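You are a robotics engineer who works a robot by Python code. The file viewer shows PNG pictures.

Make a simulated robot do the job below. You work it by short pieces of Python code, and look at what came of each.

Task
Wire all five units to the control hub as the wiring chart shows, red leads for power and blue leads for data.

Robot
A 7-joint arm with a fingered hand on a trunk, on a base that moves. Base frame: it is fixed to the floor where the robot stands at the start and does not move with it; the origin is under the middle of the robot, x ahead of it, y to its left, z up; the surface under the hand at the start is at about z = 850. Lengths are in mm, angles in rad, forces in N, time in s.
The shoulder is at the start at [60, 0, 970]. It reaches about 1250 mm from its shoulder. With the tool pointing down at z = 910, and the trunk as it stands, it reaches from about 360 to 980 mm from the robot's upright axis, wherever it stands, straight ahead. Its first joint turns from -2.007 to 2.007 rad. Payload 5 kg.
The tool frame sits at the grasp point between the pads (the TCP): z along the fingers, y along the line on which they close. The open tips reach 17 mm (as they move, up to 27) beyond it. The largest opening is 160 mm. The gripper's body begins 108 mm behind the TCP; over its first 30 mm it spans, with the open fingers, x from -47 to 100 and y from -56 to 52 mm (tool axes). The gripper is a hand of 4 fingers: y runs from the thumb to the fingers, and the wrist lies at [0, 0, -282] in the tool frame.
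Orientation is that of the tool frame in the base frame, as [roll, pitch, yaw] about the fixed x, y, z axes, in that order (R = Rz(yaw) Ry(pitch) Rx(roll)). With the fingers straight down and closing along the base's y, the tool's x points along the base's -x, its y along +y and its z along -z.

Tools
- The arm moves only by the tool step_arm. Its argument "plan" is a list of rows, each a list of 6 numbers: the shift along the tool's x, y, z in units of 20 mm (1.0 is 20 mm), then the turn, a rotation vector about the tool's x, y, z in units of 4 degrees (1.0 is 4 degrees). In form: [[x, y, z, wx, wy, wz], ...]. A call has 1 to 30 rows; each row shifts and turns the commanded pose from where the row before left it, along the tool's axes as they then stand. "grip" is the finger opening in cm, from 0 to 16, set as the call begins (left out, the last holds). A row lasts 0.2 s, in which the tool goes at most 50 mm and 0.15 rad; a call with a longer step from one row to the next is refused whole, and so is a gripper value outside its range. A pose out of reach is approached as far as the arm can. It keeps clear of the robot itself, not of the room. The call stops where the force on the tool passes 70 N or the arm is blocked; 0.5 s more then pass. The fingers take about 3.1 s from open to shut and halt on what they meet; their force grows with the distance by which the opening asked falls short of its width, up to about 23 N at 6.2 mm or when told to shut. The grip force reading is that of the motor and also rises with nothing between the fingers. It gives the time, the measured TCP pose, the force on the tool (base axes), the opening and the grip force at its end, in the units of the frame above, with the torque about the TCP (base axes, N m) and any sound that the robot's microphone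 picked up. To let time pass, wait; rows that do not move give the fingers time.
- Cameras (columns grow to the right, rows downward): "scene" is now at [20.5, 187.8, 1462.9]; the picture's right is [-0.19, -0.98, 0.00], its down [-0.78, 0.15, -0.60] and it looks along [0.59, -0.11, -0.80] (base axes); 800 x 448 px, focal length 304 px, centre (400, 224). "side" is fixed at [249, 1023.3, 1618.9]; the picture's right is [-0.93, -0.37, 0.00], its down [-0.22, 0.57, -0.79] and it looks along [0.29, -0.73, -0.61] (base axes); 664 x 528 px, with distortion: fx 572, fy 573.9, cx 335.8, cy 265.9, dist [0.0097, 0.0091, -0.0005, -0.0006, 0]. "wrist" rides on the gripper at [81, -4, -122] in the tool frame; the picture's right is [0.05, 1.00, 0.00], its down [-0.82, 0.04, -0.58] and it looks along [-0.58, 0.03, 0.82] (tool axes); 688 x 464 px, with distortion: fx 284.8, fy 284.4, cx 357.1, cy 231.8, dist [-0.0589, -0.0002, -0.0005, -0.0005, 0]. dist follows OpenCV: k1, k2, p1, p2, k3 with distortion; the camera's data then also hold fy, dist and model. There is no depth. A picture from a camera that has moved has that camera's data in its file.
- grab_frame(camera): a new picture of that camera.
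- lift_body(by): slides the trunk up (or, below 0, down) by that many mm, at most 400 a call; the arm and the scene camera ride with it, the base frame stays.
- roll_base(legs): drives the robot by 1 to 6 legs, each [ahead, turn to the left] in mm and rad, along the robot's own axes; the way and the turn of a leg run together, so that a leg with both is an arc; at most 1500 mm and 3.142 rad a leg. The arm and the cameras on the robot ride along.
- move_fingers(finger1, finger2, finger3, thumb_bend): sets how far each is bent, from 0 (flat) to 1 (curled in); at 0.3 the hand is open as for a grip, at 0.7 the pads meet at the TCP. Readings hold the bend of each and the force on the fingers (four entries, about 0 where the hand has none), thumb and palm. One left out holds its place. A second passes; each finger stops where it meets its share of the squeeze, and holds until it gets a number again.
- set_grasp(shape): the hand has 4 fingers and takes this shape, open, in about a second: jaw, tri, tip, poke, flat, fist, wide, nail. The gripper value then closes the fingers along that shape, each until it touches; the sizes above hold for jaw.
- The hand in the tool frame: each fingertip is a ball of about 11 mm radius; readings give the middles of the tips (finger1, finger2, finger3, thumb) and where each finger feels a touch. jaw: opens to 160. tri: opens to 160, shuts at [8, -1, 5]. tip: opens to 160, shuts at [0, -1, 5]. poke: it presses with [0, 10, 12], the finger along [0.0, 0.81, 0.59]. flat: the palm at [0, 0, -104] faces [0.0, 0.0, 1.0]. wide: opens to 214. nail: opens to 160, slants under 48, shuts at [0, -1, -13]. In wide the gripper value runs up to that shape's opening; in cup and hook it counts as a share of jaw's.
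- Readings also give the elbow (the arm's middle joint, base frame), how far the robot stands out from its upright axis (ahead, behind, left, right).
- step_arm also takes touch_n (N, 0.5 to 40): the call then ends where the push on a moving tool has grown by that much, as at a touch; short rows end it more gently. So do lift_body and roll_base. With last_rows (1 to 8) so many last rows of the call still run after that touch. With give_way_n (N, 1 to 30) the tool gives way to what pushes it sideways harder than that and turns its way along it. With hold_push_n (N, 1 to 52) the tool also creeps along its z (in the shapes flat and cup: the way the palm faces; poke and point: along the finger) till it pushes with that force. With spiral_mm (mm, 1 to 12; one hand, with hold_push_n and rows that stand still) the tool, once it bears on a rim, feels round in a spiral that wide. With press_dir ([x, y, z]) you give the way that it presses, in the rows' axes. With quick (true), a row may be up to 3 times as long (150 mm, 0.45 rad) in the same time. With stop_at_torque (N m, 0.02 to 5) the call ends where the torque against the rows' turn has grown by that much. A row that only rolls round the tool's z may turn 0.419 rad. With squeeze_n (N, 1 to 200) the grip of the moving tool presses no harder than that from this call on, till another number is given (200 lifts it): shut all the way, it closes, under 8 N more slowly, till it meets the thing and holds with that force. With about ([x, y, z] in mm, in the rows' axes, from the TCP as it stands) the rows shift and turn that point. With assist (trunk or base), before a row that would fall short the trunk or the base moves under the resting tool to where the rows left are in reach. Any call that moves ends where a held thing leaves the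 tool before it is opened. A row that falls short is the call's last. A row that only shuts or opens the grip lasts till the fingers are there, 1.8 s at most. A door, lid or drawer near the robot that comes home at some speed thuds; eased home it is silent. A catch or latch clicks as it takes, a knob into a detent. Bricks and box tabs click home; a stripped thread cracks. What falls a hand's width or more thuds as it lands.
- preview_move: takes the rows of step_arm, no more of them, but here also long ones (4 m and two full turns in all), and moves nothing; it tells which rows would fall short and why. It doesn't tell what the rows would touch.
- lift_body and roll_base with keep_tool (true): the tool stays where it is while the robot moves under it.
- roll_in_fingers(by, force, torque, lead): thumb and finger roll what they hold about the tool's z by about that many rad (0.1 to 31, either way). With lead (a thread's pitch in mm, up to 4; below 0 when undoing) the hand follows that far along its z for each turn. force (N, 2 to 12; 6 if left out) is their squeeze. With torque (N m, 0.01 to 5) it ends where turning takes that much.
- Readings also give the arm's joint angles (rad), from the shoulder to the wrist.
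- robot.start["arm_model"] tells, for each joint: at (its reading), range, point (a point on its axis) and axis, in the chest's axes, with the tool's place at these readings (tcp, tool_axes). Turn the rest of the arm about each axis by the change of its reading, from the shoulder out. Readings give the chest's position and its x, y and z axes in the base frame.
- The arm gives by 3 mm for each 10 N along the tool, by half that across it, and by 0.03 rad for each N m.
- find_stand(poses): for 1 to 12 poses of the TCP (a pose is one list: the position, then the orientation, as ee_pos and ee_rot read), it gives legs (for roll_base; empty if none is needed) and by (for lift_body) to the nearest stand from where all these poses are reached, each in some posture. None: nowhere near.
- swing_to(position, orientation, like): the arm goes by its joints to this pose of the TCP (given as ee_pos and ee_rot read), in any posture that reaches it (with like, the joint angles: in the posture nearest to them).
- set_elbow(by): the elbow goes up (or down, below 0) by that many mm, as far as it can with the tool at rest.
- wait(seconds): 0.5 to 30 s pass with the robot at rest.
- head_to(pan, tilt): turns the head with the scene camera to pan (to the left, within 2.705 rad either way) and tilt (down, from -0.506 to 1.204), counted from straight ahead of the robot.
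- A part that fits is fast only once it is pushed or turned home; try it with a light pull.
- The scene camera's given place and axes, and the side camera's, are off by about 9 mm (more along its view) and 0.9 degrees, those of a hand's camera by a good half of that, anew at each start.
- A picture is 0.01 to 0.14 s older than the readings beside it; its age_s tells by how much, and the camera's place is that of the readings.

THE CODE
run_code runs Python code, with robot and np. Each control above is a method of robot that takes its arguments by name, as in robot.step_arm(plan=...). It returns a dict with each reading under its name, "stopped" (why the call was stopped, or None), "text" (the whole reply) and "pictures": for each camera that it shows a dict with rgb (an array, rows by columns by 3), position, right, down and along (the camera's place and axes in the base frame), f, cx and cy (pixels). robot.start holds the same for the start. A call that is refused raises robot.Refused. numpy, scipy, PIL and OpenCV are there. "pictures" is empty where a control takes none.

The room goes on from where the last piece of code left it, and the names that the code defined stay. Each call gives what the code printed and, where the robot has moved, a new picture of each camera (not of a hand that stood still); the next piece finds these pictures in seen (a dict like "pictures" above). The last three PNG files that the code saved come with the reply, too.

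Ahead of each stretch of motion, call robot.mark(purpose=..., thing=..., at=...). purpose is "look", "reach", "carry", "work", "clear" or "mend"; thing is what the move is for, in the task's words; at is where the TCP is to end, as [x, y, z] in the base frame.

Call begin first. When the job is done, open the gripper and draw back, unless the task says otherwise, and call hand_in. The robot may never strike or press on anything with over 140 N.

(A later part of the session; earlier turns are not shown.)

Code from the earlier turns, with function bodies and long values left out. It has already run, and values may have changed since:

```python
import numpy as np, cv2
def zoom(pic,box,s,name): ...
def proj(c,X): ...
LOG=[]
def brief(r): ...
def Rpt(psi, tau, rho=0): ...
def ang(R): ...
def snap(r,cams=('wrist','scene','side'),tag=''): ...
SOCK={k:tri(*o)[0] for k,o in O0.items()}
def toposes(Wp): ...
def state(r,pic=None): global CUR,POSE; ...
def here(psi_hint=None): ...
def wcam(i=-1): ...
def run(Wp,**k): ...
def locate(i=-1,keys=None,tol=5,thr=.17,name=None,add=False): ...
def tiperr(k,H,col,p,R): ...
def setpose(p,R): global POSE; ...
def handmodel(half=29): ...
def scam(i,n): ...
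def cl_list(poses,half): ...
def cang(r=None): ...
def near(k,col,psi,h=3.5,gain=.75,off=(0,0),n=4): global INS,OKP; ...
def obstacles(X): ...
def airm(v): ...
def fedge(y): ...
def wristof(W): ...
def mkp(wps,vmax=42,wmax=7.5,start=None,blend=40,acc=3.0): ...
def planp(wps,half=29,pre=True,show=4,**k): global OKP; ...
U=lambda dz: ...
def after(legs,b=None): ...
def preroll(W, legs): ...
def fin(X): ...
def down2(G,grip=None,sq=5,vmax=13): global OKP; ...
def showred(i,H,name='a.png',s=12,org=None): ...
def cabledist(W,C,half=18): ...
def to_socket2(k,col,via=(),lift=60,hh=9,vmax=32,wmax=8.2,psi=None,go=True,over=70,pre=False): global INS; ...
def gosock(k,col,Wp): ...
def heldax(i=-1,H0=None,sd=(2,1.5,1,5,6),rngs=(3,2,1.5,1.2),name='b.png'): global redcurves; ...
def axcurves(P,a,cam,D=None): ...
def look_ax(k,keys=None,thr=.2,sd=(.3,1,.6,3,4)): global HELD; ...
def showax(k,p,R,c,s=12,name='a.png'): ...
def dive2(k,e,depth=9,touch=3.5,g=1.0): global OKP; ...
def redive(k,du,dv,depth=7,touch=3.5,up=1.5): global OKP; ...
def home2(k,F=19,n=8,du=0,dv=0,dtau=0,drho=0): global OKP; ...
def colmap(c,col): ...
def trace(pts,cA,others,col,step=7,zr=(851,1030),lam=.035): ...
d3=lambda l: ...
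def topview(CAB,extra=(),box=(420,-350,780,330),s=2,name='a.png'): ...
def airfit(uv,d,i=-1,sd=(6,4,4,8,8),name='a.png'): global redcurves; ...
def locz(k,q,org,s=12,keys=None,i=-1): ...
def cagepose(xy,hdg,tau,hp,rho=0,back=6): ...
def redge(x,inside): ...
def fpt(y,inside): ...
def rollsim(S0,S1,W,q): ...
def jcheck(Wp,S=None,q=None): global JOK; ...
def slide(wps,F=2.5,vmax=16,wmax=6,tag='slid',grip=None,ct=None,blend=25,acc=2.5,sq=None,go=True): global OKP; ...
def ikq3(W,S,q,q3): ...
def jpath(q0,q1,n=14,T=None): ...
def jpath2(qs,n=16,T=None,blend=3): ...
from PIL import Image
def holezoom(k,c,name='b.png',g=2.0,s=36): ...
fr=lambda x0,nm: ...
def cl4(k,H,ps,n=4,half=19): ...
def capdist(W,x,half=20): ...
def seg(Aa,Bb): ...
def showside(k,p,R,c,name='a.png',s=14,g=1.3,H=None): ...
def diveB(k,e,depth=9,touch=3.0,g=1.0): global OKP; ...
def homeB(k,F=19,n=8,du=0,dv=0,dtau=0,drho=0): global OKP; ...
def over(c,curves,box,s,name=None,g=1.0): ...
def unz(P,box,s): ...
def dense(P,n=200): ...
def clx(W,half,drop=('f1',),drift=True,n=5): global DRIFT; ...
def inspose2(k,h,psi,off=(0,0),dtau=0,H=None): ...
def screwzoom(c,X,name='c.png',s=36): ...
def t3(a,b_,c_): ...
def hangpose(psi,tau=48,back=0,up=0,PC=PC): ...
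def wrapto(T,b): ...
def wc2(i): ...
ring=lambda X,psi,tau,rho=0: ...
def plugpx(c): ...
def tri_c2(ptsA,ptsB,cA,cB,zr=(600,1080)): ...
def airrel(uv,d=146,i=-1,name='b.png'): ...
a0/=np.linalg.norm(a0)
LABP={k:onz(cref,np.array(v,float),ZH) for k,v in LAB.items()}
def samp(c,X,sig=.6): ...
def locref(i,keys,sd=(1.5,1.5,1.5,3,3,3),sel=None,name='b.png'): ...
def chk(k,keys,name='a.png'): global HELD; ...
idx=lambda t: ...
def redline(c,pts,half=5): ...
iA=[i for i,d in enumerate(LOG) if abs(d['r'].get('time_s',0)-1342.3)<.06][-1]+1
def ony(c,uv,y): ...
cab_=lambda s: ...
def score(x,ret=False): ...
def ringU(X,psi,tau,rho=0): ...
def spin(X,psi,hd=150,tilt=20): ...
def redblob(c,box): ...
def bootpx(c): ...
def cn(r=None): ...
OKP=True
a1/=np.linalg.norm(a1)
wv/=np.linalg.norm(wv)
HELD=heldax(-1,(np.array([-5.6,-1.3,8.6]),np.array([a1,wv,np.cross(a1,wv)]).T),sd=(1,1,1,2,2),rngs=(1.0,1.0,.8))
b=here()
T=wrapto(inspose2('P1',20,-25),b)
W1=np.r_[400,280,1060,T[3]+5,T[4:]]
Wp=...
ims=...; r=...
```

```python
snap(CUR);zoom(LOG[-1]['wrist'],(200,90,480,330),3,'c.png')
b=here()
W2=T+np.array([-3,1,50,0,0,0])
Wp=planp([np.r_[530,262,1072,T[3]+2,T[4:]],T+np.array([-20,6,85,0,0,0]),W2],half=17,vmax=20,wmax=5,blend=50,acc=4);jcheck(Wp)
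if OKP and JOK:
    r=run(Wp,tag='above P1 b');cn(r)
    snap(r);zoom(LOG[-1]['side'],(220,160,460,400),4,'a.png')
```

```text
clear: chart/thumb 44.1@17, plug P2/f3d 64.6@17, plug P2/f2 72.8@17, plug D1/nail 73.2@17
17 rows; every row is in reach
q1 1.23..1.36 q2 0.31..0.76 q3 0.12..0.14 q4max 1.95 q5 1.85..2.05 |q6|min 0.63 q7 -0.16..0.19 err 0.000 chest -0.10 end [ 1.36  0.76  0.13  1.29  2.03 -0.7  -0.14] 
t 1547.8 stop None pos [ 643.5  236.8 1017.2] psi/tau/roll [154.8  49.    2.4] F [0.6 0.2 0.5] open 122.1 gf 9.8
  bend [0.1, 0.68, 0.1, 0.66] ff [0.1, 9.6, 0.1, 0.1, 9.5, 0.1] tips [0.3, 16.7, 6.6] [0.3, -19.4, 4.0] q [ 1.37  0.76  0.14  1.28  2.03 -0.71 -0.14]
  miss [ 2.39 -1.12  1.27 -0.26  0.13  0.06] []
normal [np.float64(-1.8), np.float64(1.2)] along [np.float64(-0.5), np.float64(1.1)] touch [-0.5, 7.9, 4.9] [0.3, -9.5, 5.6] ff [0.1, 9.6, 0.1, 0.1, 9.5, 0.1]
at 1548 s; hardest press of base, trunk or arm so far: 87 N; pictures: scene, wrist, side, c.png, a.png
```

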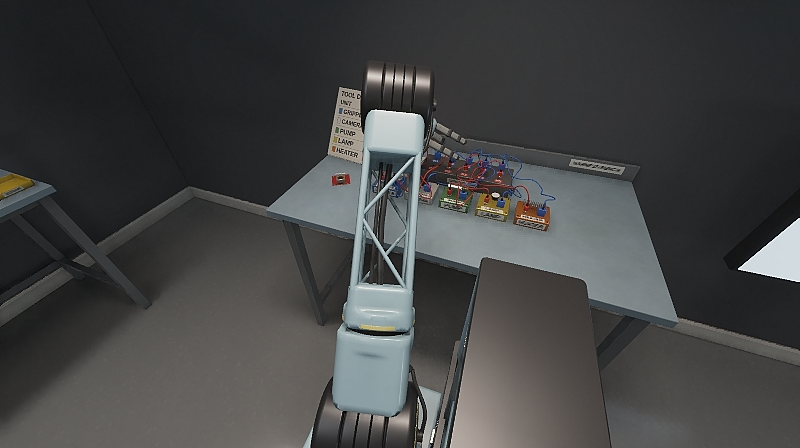

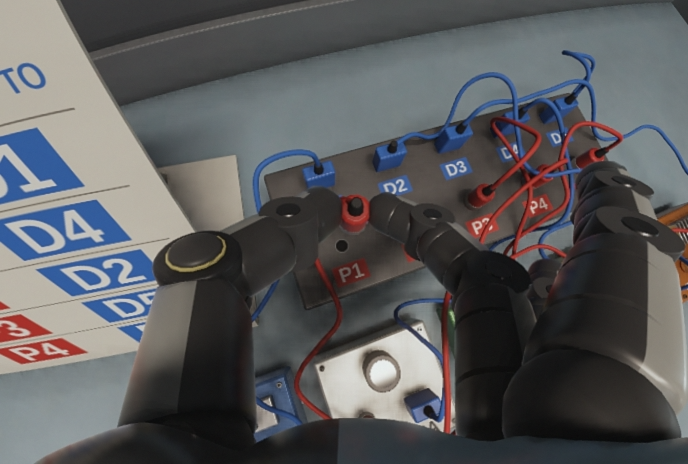

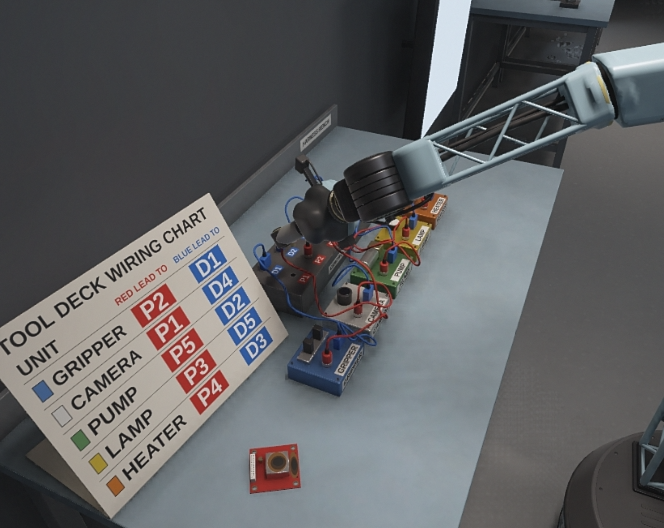

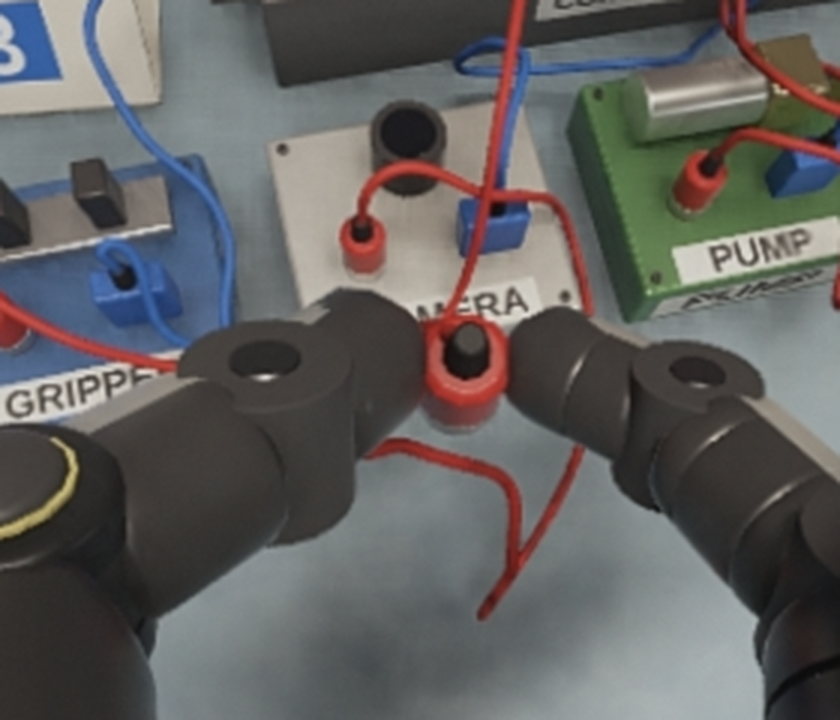

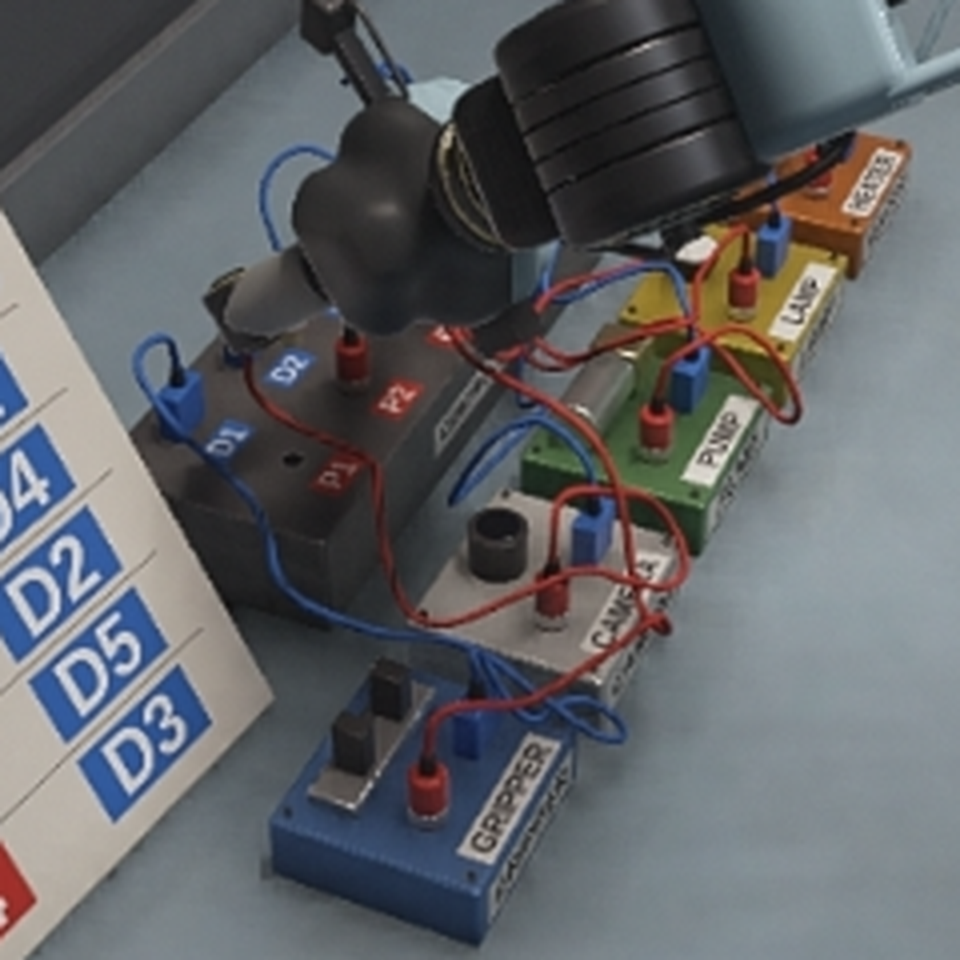

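```python
import inspect
snap(CUR,tag='above P1')
Image.fromarray(LOG[-1]['wrist']['rgb']).resize((1376,928),Image.LANCZOS).save('a.png')
zoom(LOG[-1]['wrist'],(280,120,430,270),7,'b.png')
S=scam(-1,'side');q=proj(S,SOCK['P1']).astype(int);print(q)
zoom(LOG[-1]['side'],(q[0]-70,q[1]-80,q[0]+70,q[1]+50),8,'c.png')
```

```text
[292 274]
at 1548 s; hardest press of base, trunk or arm so far: 87 N; pictures: a.png, b.png, c.png
```

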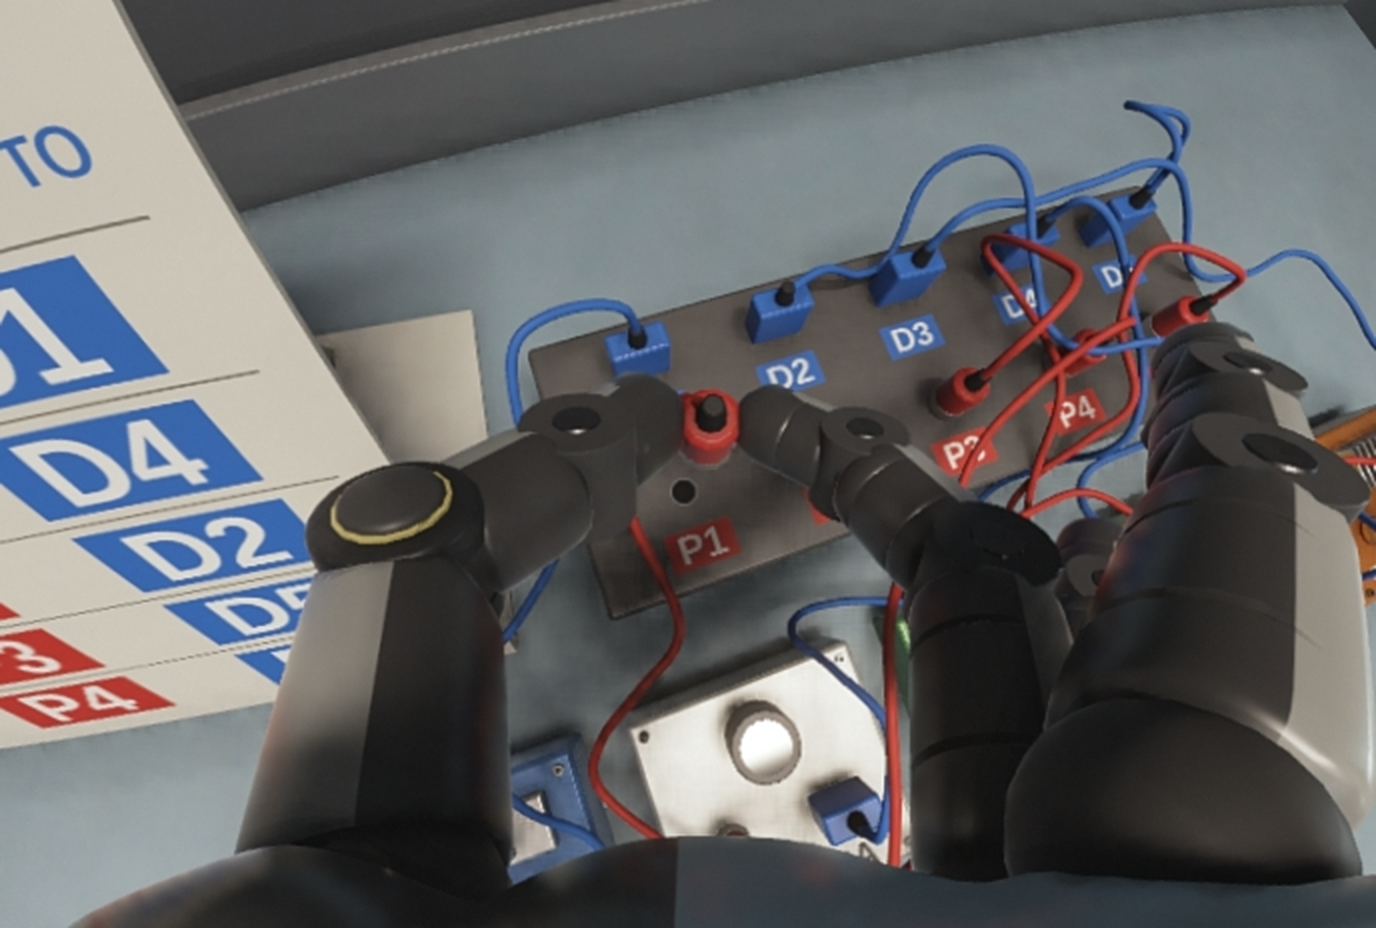

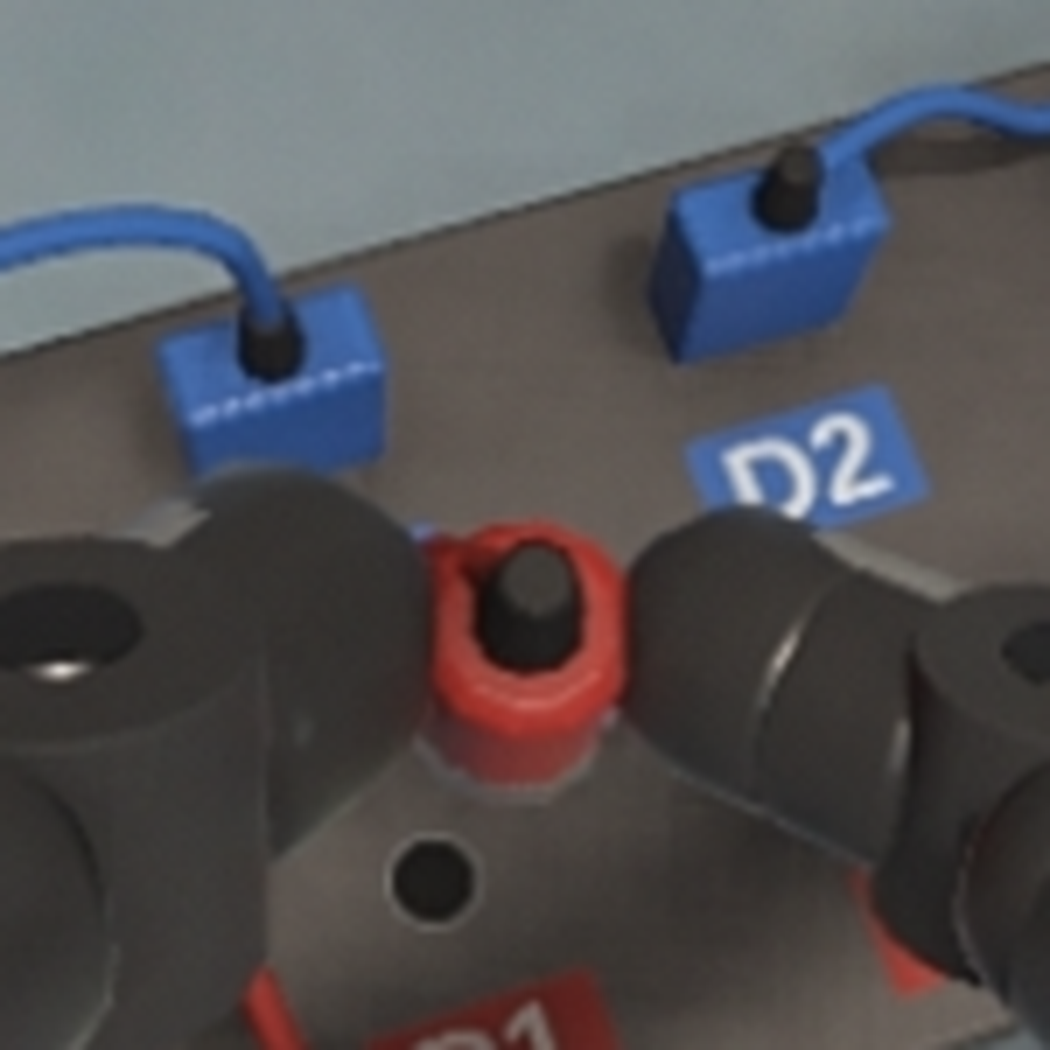

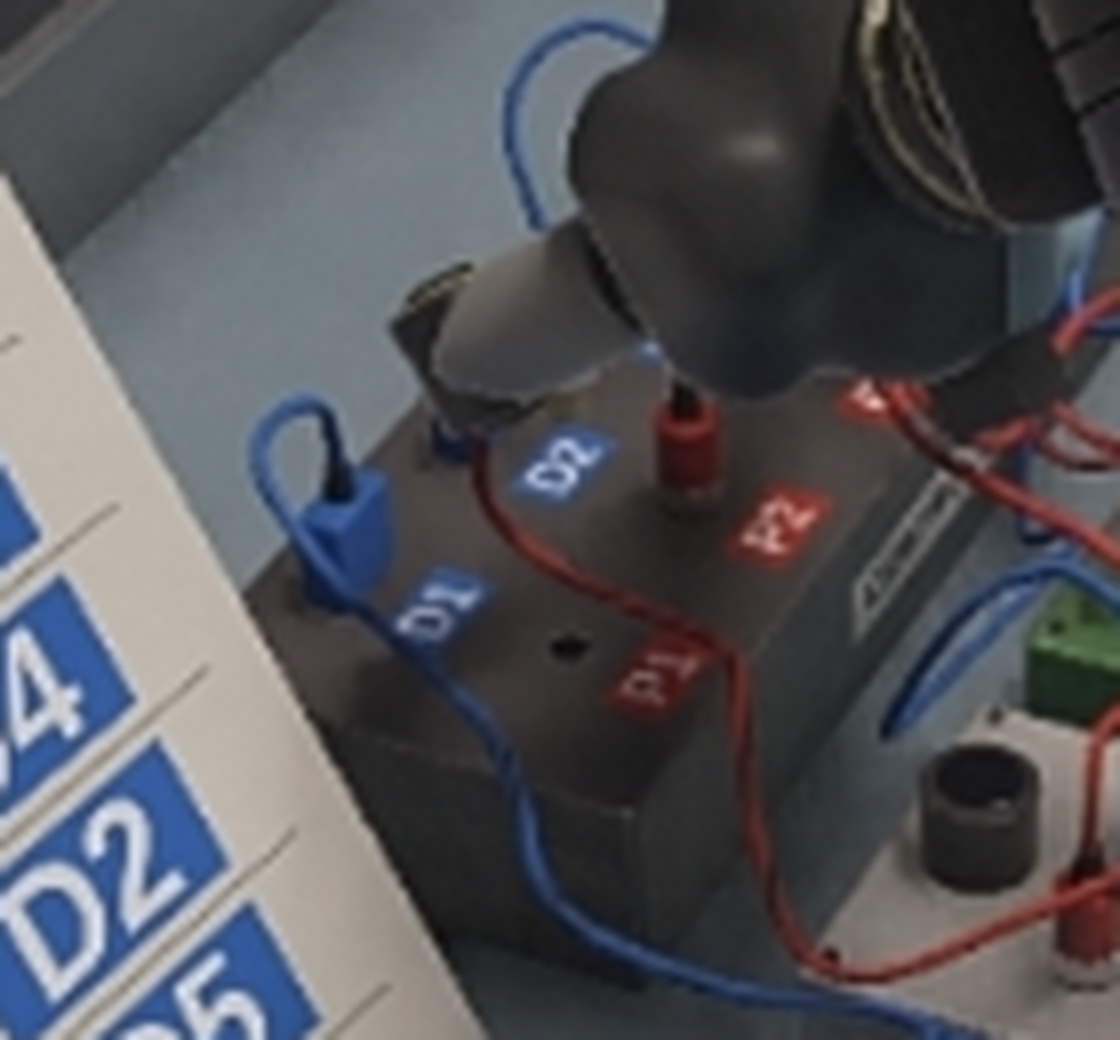

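```python
p,R,c=locref(-1,['P1','D3']);setpose(p,R);print(here(),SOCK['P1'])
```

```text
locref [-3.74  4.03 -2.11 -0.16  8.26 -5.72] rms 0.64
[ 642.12  240.92 1017.32 -205.05   49.03    2.9 ] [648.54 236.71 911.34]
at 1548 s; hardest press of base, trunk or arm so far: 87 N; pictures: b.png
```

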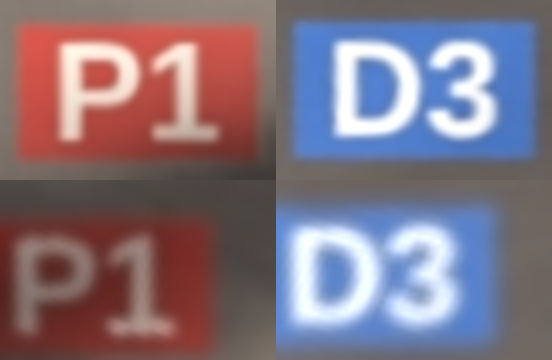

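```python
state(CUR);print(here())
c=wcam(-1);print(proj(c,SOCK['P1']),proj(c,LABP['P1']),proj(c,LABP['D3']))
p,R,c=locate(-1,['P1']);print(p,ang(R))
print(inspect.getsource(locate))
```

```text
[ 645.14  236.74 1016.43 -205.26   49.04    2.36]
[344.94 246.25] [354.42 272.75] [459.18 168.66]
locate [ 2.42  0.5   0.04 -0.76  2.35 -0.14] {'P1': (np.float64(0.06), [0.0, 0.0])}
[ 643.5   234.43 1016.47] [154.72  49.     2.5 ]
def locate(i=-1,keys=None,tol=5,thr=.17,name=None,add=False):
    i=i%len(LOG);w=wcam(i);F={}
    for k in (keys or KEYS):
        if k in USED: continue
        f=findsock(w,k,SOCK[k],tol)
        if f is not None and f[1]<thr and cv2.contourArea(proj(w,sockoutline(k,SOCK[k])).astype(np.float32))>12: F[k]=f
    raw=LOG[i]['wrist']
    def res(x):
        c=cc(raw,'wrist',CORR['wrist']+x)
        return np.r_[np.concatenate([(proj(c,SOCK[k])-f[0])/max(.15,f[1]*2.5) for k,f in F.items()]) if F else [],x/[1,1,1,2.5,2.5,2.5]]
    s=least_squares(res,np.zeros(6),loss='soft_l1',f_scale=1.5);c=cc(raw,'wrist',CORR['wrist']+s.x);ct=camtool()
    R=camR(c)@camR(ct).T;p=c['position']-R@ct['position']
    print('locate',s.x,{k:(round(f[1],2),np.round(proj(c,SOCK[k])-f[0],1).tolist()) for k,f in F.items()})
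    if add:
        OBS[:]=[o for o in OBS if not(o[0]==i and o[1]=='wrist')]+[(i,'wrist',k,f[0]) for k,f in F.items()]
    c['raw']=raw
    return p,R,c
at 1548 s; hardest press of base, trunk or arm so far: 87 N; pictures: none, as the robot has not moved
```

```python
src=inspect.getsource(locref).replace("def locref(i,keys,","def locref2(i,keys,x0,").replace("x=np.r_[best[1:],0,0,0,0]","x=np.array(x0,float)")
exec(src)
p,R,c=locref2(-1,['P1','D3'],[2.42,.5,0,-.76,2.35,-.14]);print(p,ang(R),proj(c,SOCK['P1']))
S=scam(-1,'side')
ptsS=[(222+x/8,194+y/8) for x,y in [(482,440),(482,490),(520,545),(600,590),(700,630),(735,670),(745,780),(775,890),(825,968),(900,965),(1000,925),(1100,885)]]
ptsW=[(x/2,y/2) for x,y in [(636,522),(650,555),(670,590),(680,625),(665,665),(630,705),(600,745),(595,780),(615,810),(655,835)]]
o=tri_c2(ptsW,ptsS,c,S,zr=(840,1080))
```

```text
locref [ 3.31 -0.66 -1.43 -5.44 -0.95  0.9 ] rms 0.36
[ 643.5   234.12 1018.01] [154.69  48.73   2.31] [341.54 245.34]
(318.0, 261.0) [637. 261. 957.] 0.3
(325.0, 277.5) [625. 261. 952.] 0.3
(335.0, 295.0) [611. 259. 947.] 0.2
(340.0, 312.5) [598. 260. 943.] 0.0
(332.5, 332.5) [582. 272. 900.] 0.0
(315.0, 352.5) [576. 289. 923.] 0.1
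(300.0, 372.5) [569. 304. 932.] 0.0
(297.5, 390.0) [554. 314. 913.] 0.1
(307.5, 405.0) [538. 312. 907.] 0.1
(327.5, 417.5) [523. 301. 908.] 0.2
at 1548 s; hardest press of base, trunk or arm so far: 87 N; pictures: b.png
```

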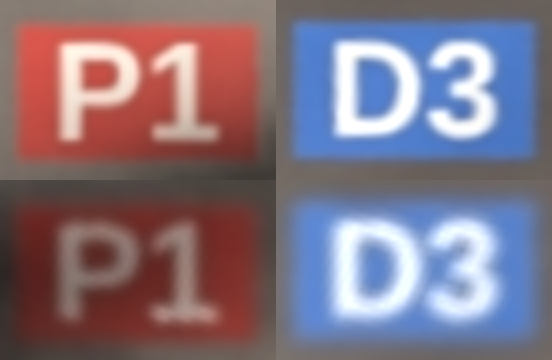

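```python
setpose(p,R);HELD=heldax(-1,HELD,sd=(.6,1,.6,2,3),rngs=(2,1.5,1.2))
T=wrapto(inspose2('P1',18,-25),here());print(here(),T)
Wp=planp([T],vmax=14,acc=2);Q=jcheck(Wp)
print(cl_list(toposes([T+[0,0,-18-9.5,0,0,0]]),18)[:5])
print(CUR['fingertips'],CUR['bend'])
Tf=T+[0,0,-27.5,0,0,0];Rf=Rpt(*Tf[3:])
for k in range(4): print(k,np.round(Tf[:3]+Rf@np.array(CUR['fingertips'][k])))
```

```text
red fit [ 0.13 -0.16  0.12 -0.92 -0.11] n 73 err 0.15
held [-5.85 -1.19  8.71] tilt 41.2 yaw -1.4 tips [array([ -6.4, -17.7,   2.5]), array([-7.3, 18.4,  0.5])]
origin [331 188]
[ 643.5   234.12 1018.01 -205.31   48.73    2.31] [ 645.69  236.99  963.3  -205.     48.8     1.38]
clear: chart/thumb 21.0@6, hub/f3d 21.8@6, plug P2/f2 25.6@6, feat p/f3 33.4@6
6 rows; every row is in reach
q1 1.35..1.37 q2 0.76..0.81 q3 0.10..0.15 q4max 1.32 q5 1.97..2.03 |q6|min 0.64 q7 -0.15..-0.04 err 0.000 chest -0.14 end [ 1.35  0.81  0.1   1.32  1.97 -0.64 -0.04] 
[(np.float64(1.9), 'hub', 'f3d'), (np.float64(13.5), 'feat p', 'f3'), (np.float64(18.5), 'chart', 'thumb'), (np.float64(22.1), 'plug P2', 'f1d'), (np.float64(22.4), 'plug P3', 'f1d')]
[[29.9, 115.3, -6.8], [0.3, 16.7, 6.6], [-29.7, 114.7, -6.8], [0.3, -19.4, 4.0]] [0.1, 0.68, 0.1, 0.66]
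0 [610. 127. 966.]
1 [643. 220. 932.]
2 [575. 143. 921.]
3 [657. 253. 933.]
at 1548 s; hardest press of base, trunk or arm so far: 87 N; pictures: scene, wrist, side, b.png
```

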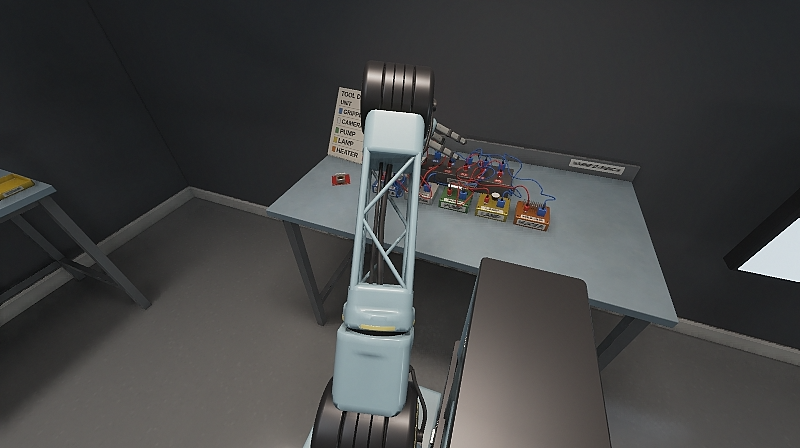

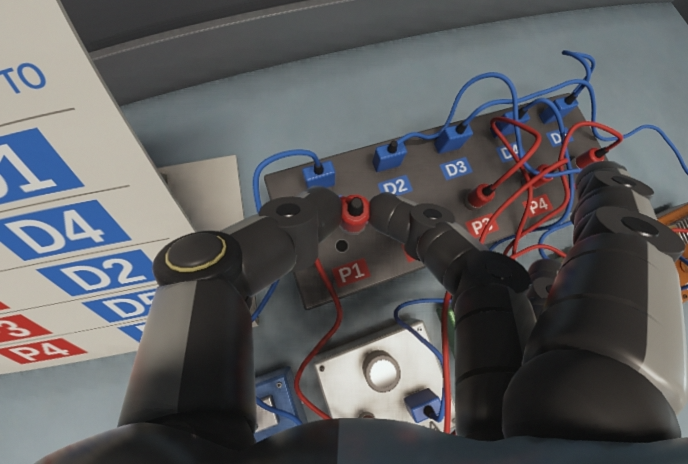

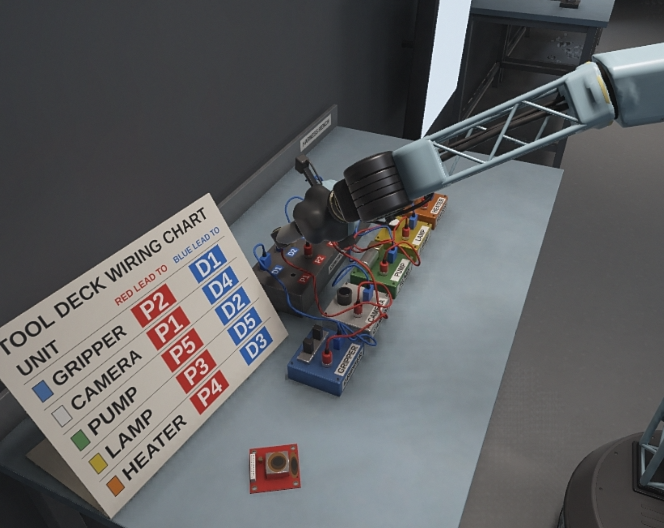

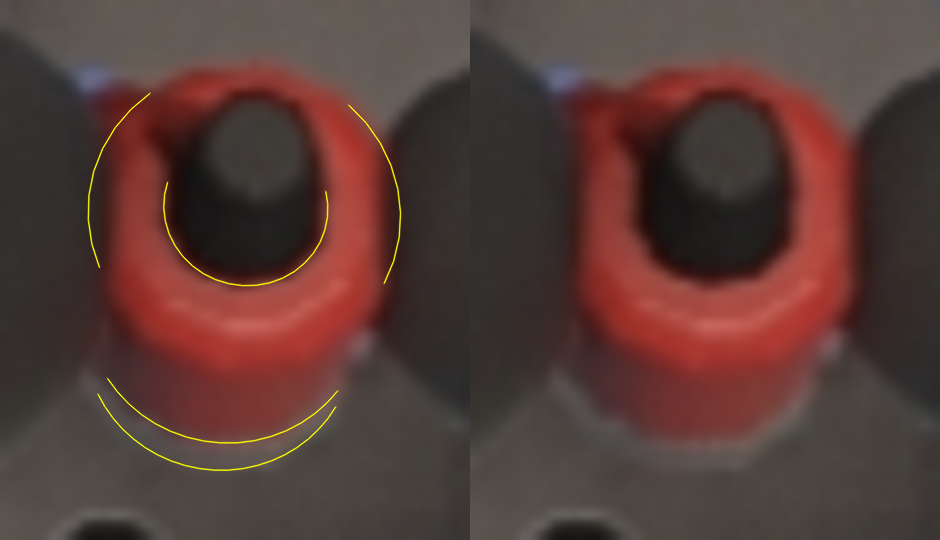

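```python
N,Pn,Rs=handmodel(18)
for nm in ['f3','f3d']:
    m=[n==nm for n in N];print(nm,np.round(Pn[m][[0,-1]]),Rs[m][[0,-1]])
def hubgap(T,tipy=115.,tipz=-7):
    R=Rpt(*T[3:]);out=[]
    for sx in(-30,30):
        P=np.array([[sx,tipy,tipz]])+np.linspace(0,1,12)[:,None]*np.array([[0,-45,-95]])
        o=obstacles(T[:3]+P@R.T);out.append(sorted([(round(float((d-12).min()),1),k) for k,d in o.items()])[:3])
    return out
print(hubgap(Tf),hubgap(Tf,135,-25))
```

```text
f3 [[ -30.  123.  -13.]
 [ -30.   36. -104.]] [11. 14.]
f3d [[-30.  98.   3.]
 [-30.  66. -58.]] [11. 13.]
[[(15.6, 'hub'), (15.9, 'feat p'), (27.1, 'unit p')], [(25.5, 'plug P3'), (39.7, 'plug P2'), (42.9, 'hub')]] [[(9.3, 'feat p'), (34.0, 'unit p'), (38.7, 'hub')], [(46.3, 'plug P3'), (55.8, 'hub'), (65.4, 'plug P2')]]
at 1548 s; hardest press of base, trunk or arm so far: 87 N; pictures: none, as the robot has not moved
```

```python
robot.mark(purpose='carry',thing='red lead to socket P1',at=T[:3].round().tolist())
OKP=True;r=run(Wp,tag='above P1');INS=T.copy();cang()
zoom(LOG[-1]['wrist'],(280,160,430,310),7,'a.png')
S=scam(-1,'side');q=proj(S,SOCK['P1']).astype(int)
zoom(LOG[-1]['side'],(q[0]-50,q[1]-50,q[0]+60,q[1]+50),9,'c.png')
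```

```text
t 1549.4 stop None pos [644.3 238.7 961.5] psi/tau/roll [154.6  48.8   1.7] F [-0.7  0.5  0.8] open 122.1 gf 8.9
  bend [0.1, 0.68, 0.1, 0.66] ff [0.0, 9.5, 0.1, 0.1, 9.4, 0.0] tips [0.3, 16.7, 6.6] [0.3, -19.4, 4.0] q [ 1.35  0.81  0.1   1.32  1.96 -0.65 -0.03]
  miss [ 0.72  3.19 -1.53 -0.28  0.17  0.18] []
contact [([-1.8, -8.9, -2.6], 19.6), ([-0.2, 10.2, 1.4], 7.9)] ff [0.0, 9.5, 0.1, 0.1, 9.4, 0.0] F [-0.7, 0.5, 0.8] z 961.5 gap 36.1
at 1549 s; hardest press of base, trunk or arm so far: 87 N; pictures: scene, wrist, side, a.png, c.png
```

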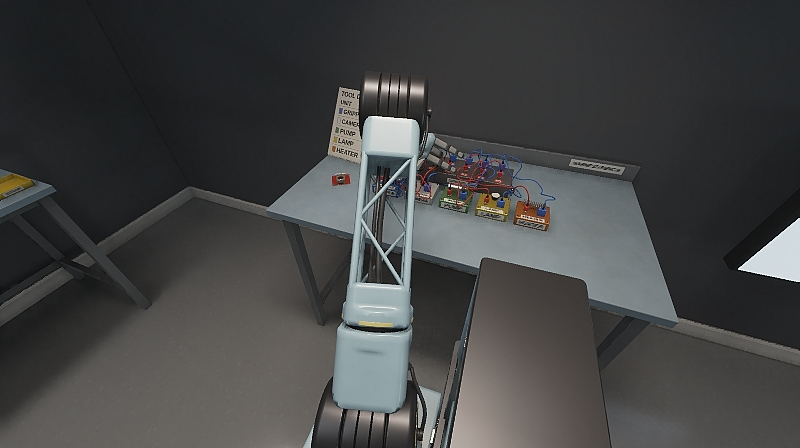

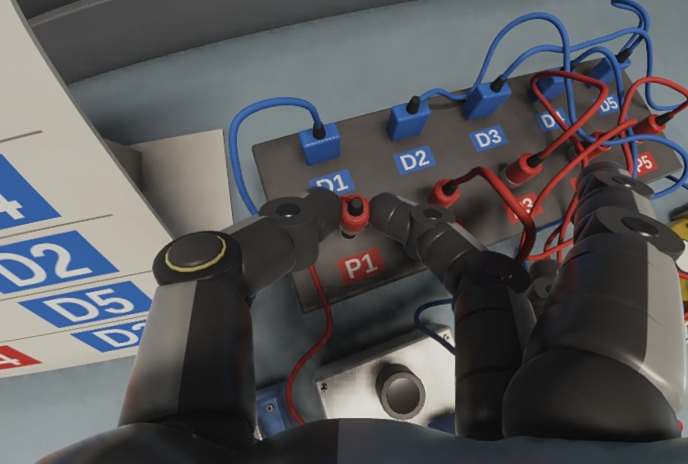

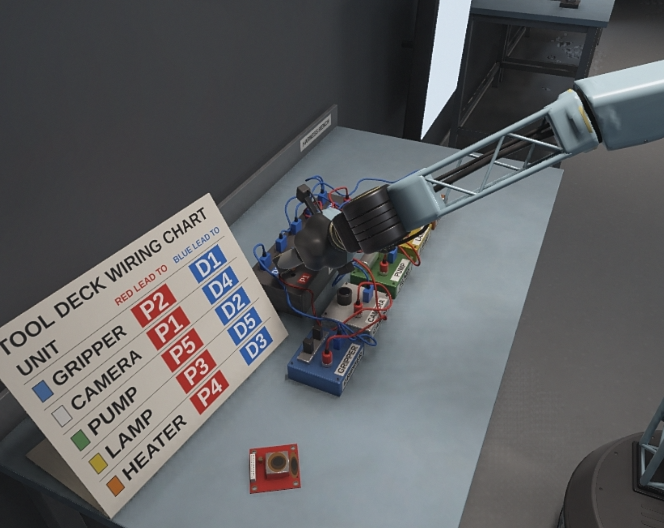

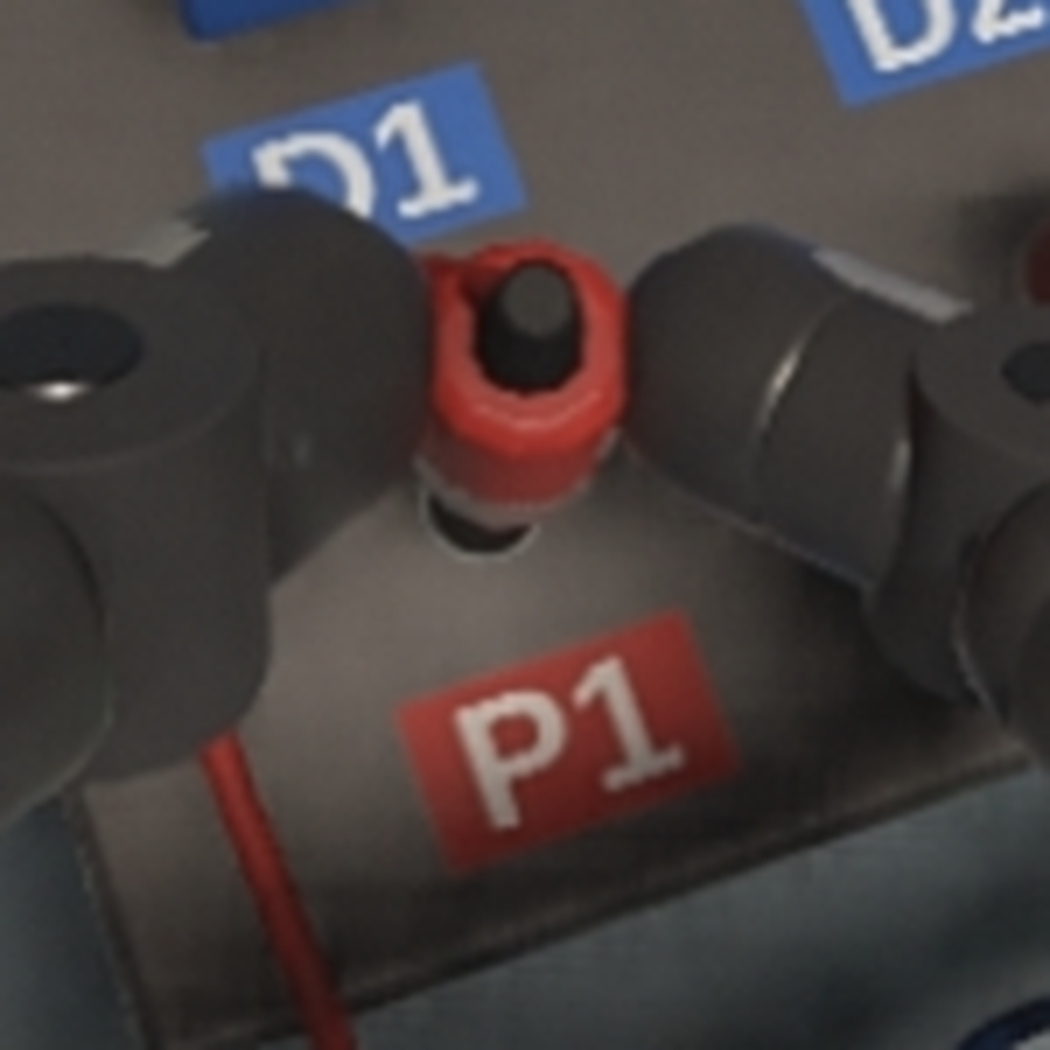

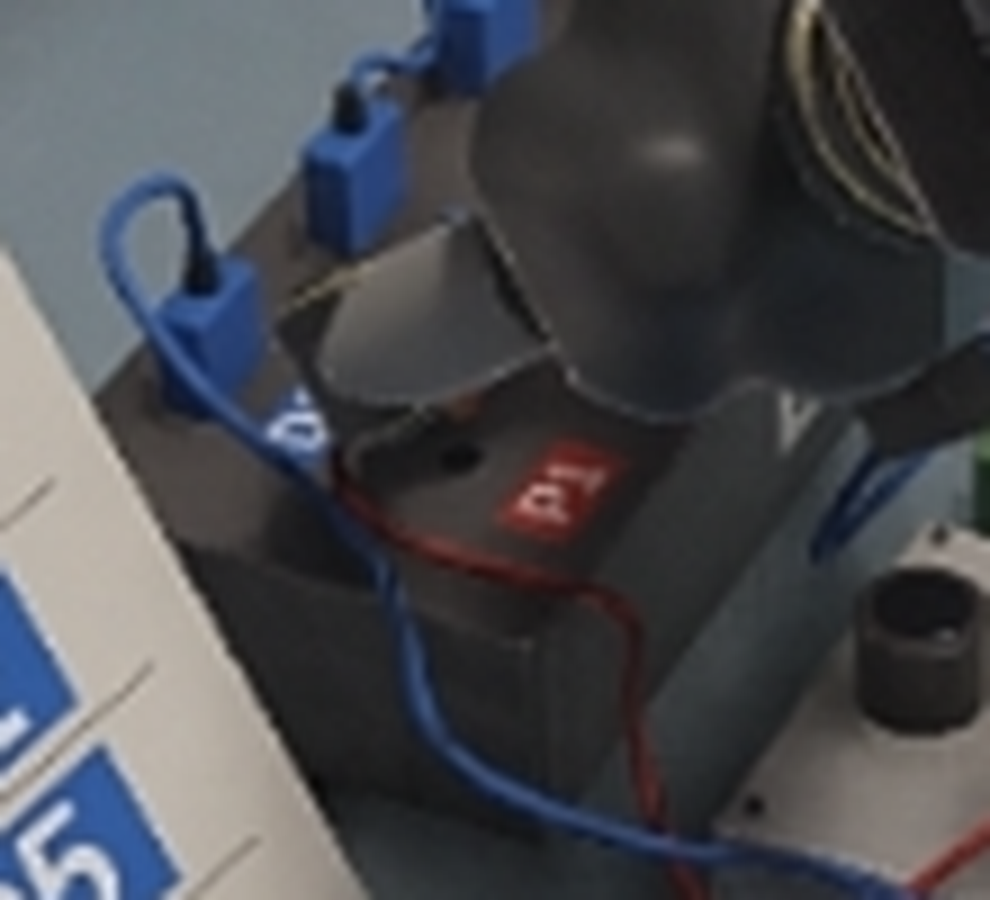

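```python
p,R,c=locref2(-1,['P1','D3'],[2.5,0,0,0,0,0],name='c.png');setpose(p,R);print(here())
HELD=heldax(-1,HELD,sd=(.3,1,.6,2,3),name=None,rngs=(2,1.5,1.2));e=tiperr('P1',HELD,'R',p,R);showax('P1',p,R,c,s=12)
```

```text
locref [ 3.99  0.13 -0.72 -0.36  1.65  0.5 ] rms 0.15
[ 644.44  236.48  962.7  -205.34   48.95    1.65]
red fit [ 0.03  0.07 -0.07  0.46  0.59] n 74 err 0.20
held [-5.94 -1.31  8.61] tilt 40.6 yaw -1.8 tips [array([ -6.6, -17.8,   2.5]), array([-7.2, 18.3,  0.6])]
tip rel. socket (u,v,h) [-1.43 -0.35 17.4 ] lean u,v [-0.33  0.35] yaw -22.0
origin [332 189]
at 1549 s; hardest press of base, trunk or arm so far: 87 N; pictures: c.png, a.png
```

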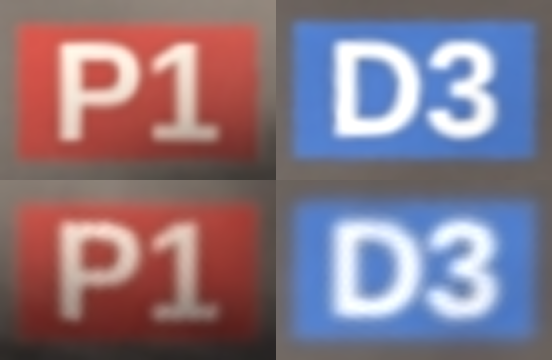

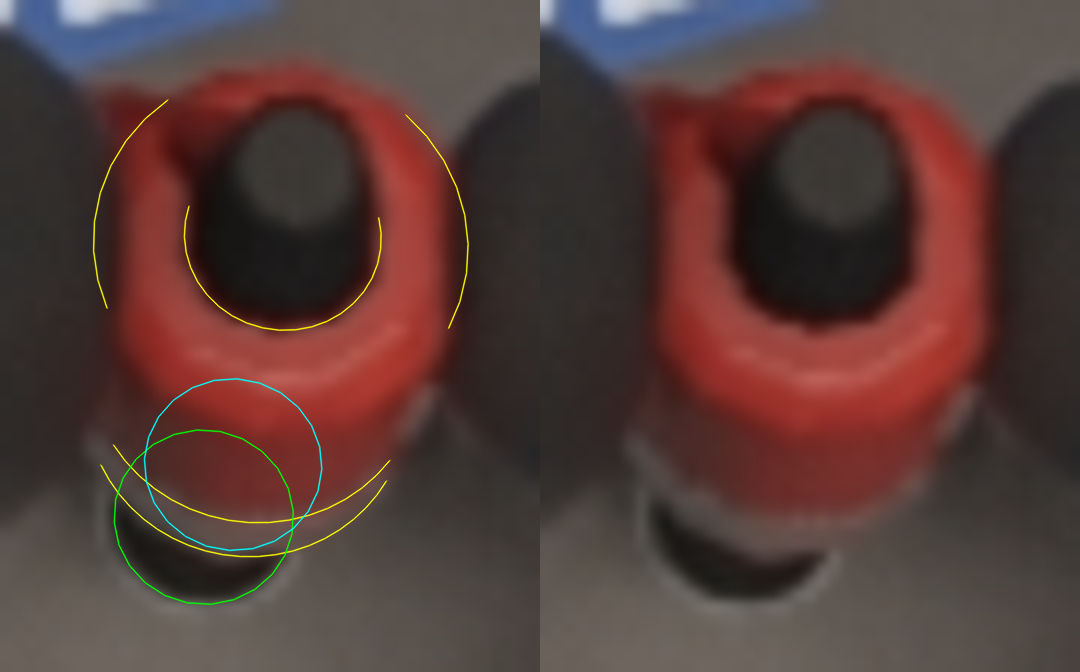

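```python
r=near('P1','R',-25,h=3.4,gain=.85);cang()
p,R,c=locref2(-1,['P1','D3'],[3,0,0,0,0,0],name='c.png');setpose(p,R);print(here())
HELD=heldax(-1,HELD,sd=(.3,1,.6,2,3),name=None,rngs=(2,1.5,1.2));e=tiperr('P1',HELD,'R',p,R);showax('P1',p,R,c,s=12)
S=scam(-1,'side');tip=p+R@(HELD[0]+23.8*HELD[1][:,0]);q=proj(S,SOCK['P1']).astype(int)
over(S,[np.array([SOCK['P1'],tip])],(q[0]-24,q[1]-20,q[0]+16,q[1]+14),20,'b.png',g=1.8)
```

```text
correction [  1.1   0.4 -14.1   0.3   0.4   0.2] [(np.float64(1.8), 'hub', 'f3d'), (np.float64(13.7), 'feat p', 'f3'), (np.float64(18.2), 'chart', 'thumb')]
t 1550.7 stop None pos [646.6 239.7 949.5] psi/tau/roll [155.1  49.7   1.7] F [-0.3 -0.9 -0.6] open 122.1 gf 9.7
  bend [0.1, 0.68, 0.1, 0.66] ff [0.1, 9.6, 0.1, 0.0, 9.6, 0.1] tips [0.3, 16.7, 6.6] [0.3, -19.4, 4.0] q [ 1.33  0.83  0.08  1.33  1.93 -0.62  0.01]
  miss [ 2.39  3.27  0.43  0.15  0.21 -0.25] []
contact [([-0.8, -8.4, -1.5], 11.4), ([1.1, 10.5, 0.6], 6.8)] ff [0.1, 9.6, 0.1, 0.0, 9.6, 0.1] F [-0.3, -0.9, -0.6] z 949.5 gap 36.1
locref [ 3.46 -0.2  -0.93  0.17  0.06  0.45] rms 0.16
[ 646.75  237.19  950.31 -204.87   49.61    1.59]
red fit [ 0.03 -0.04  0.02 -0.18 -0.03] n 74 err 0.17
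held [-5.95 -1.25  8.66] tilt 40.6 yaw -1.7 tips [array([ -6.6, -17.8,   2.5]), array([-7.2, 18.4,  0.5])]
tip rel. socket (u,v,h) [1.2  0.26 5.  ] lean u,v [ 0.26 -0.02] yaw -21.5
origin [332 189]
at 1551 s; hardest press of base, trunk or arm so far: 87 N; pictures: scene, wrist, side, c.png, a.png, b.png
```

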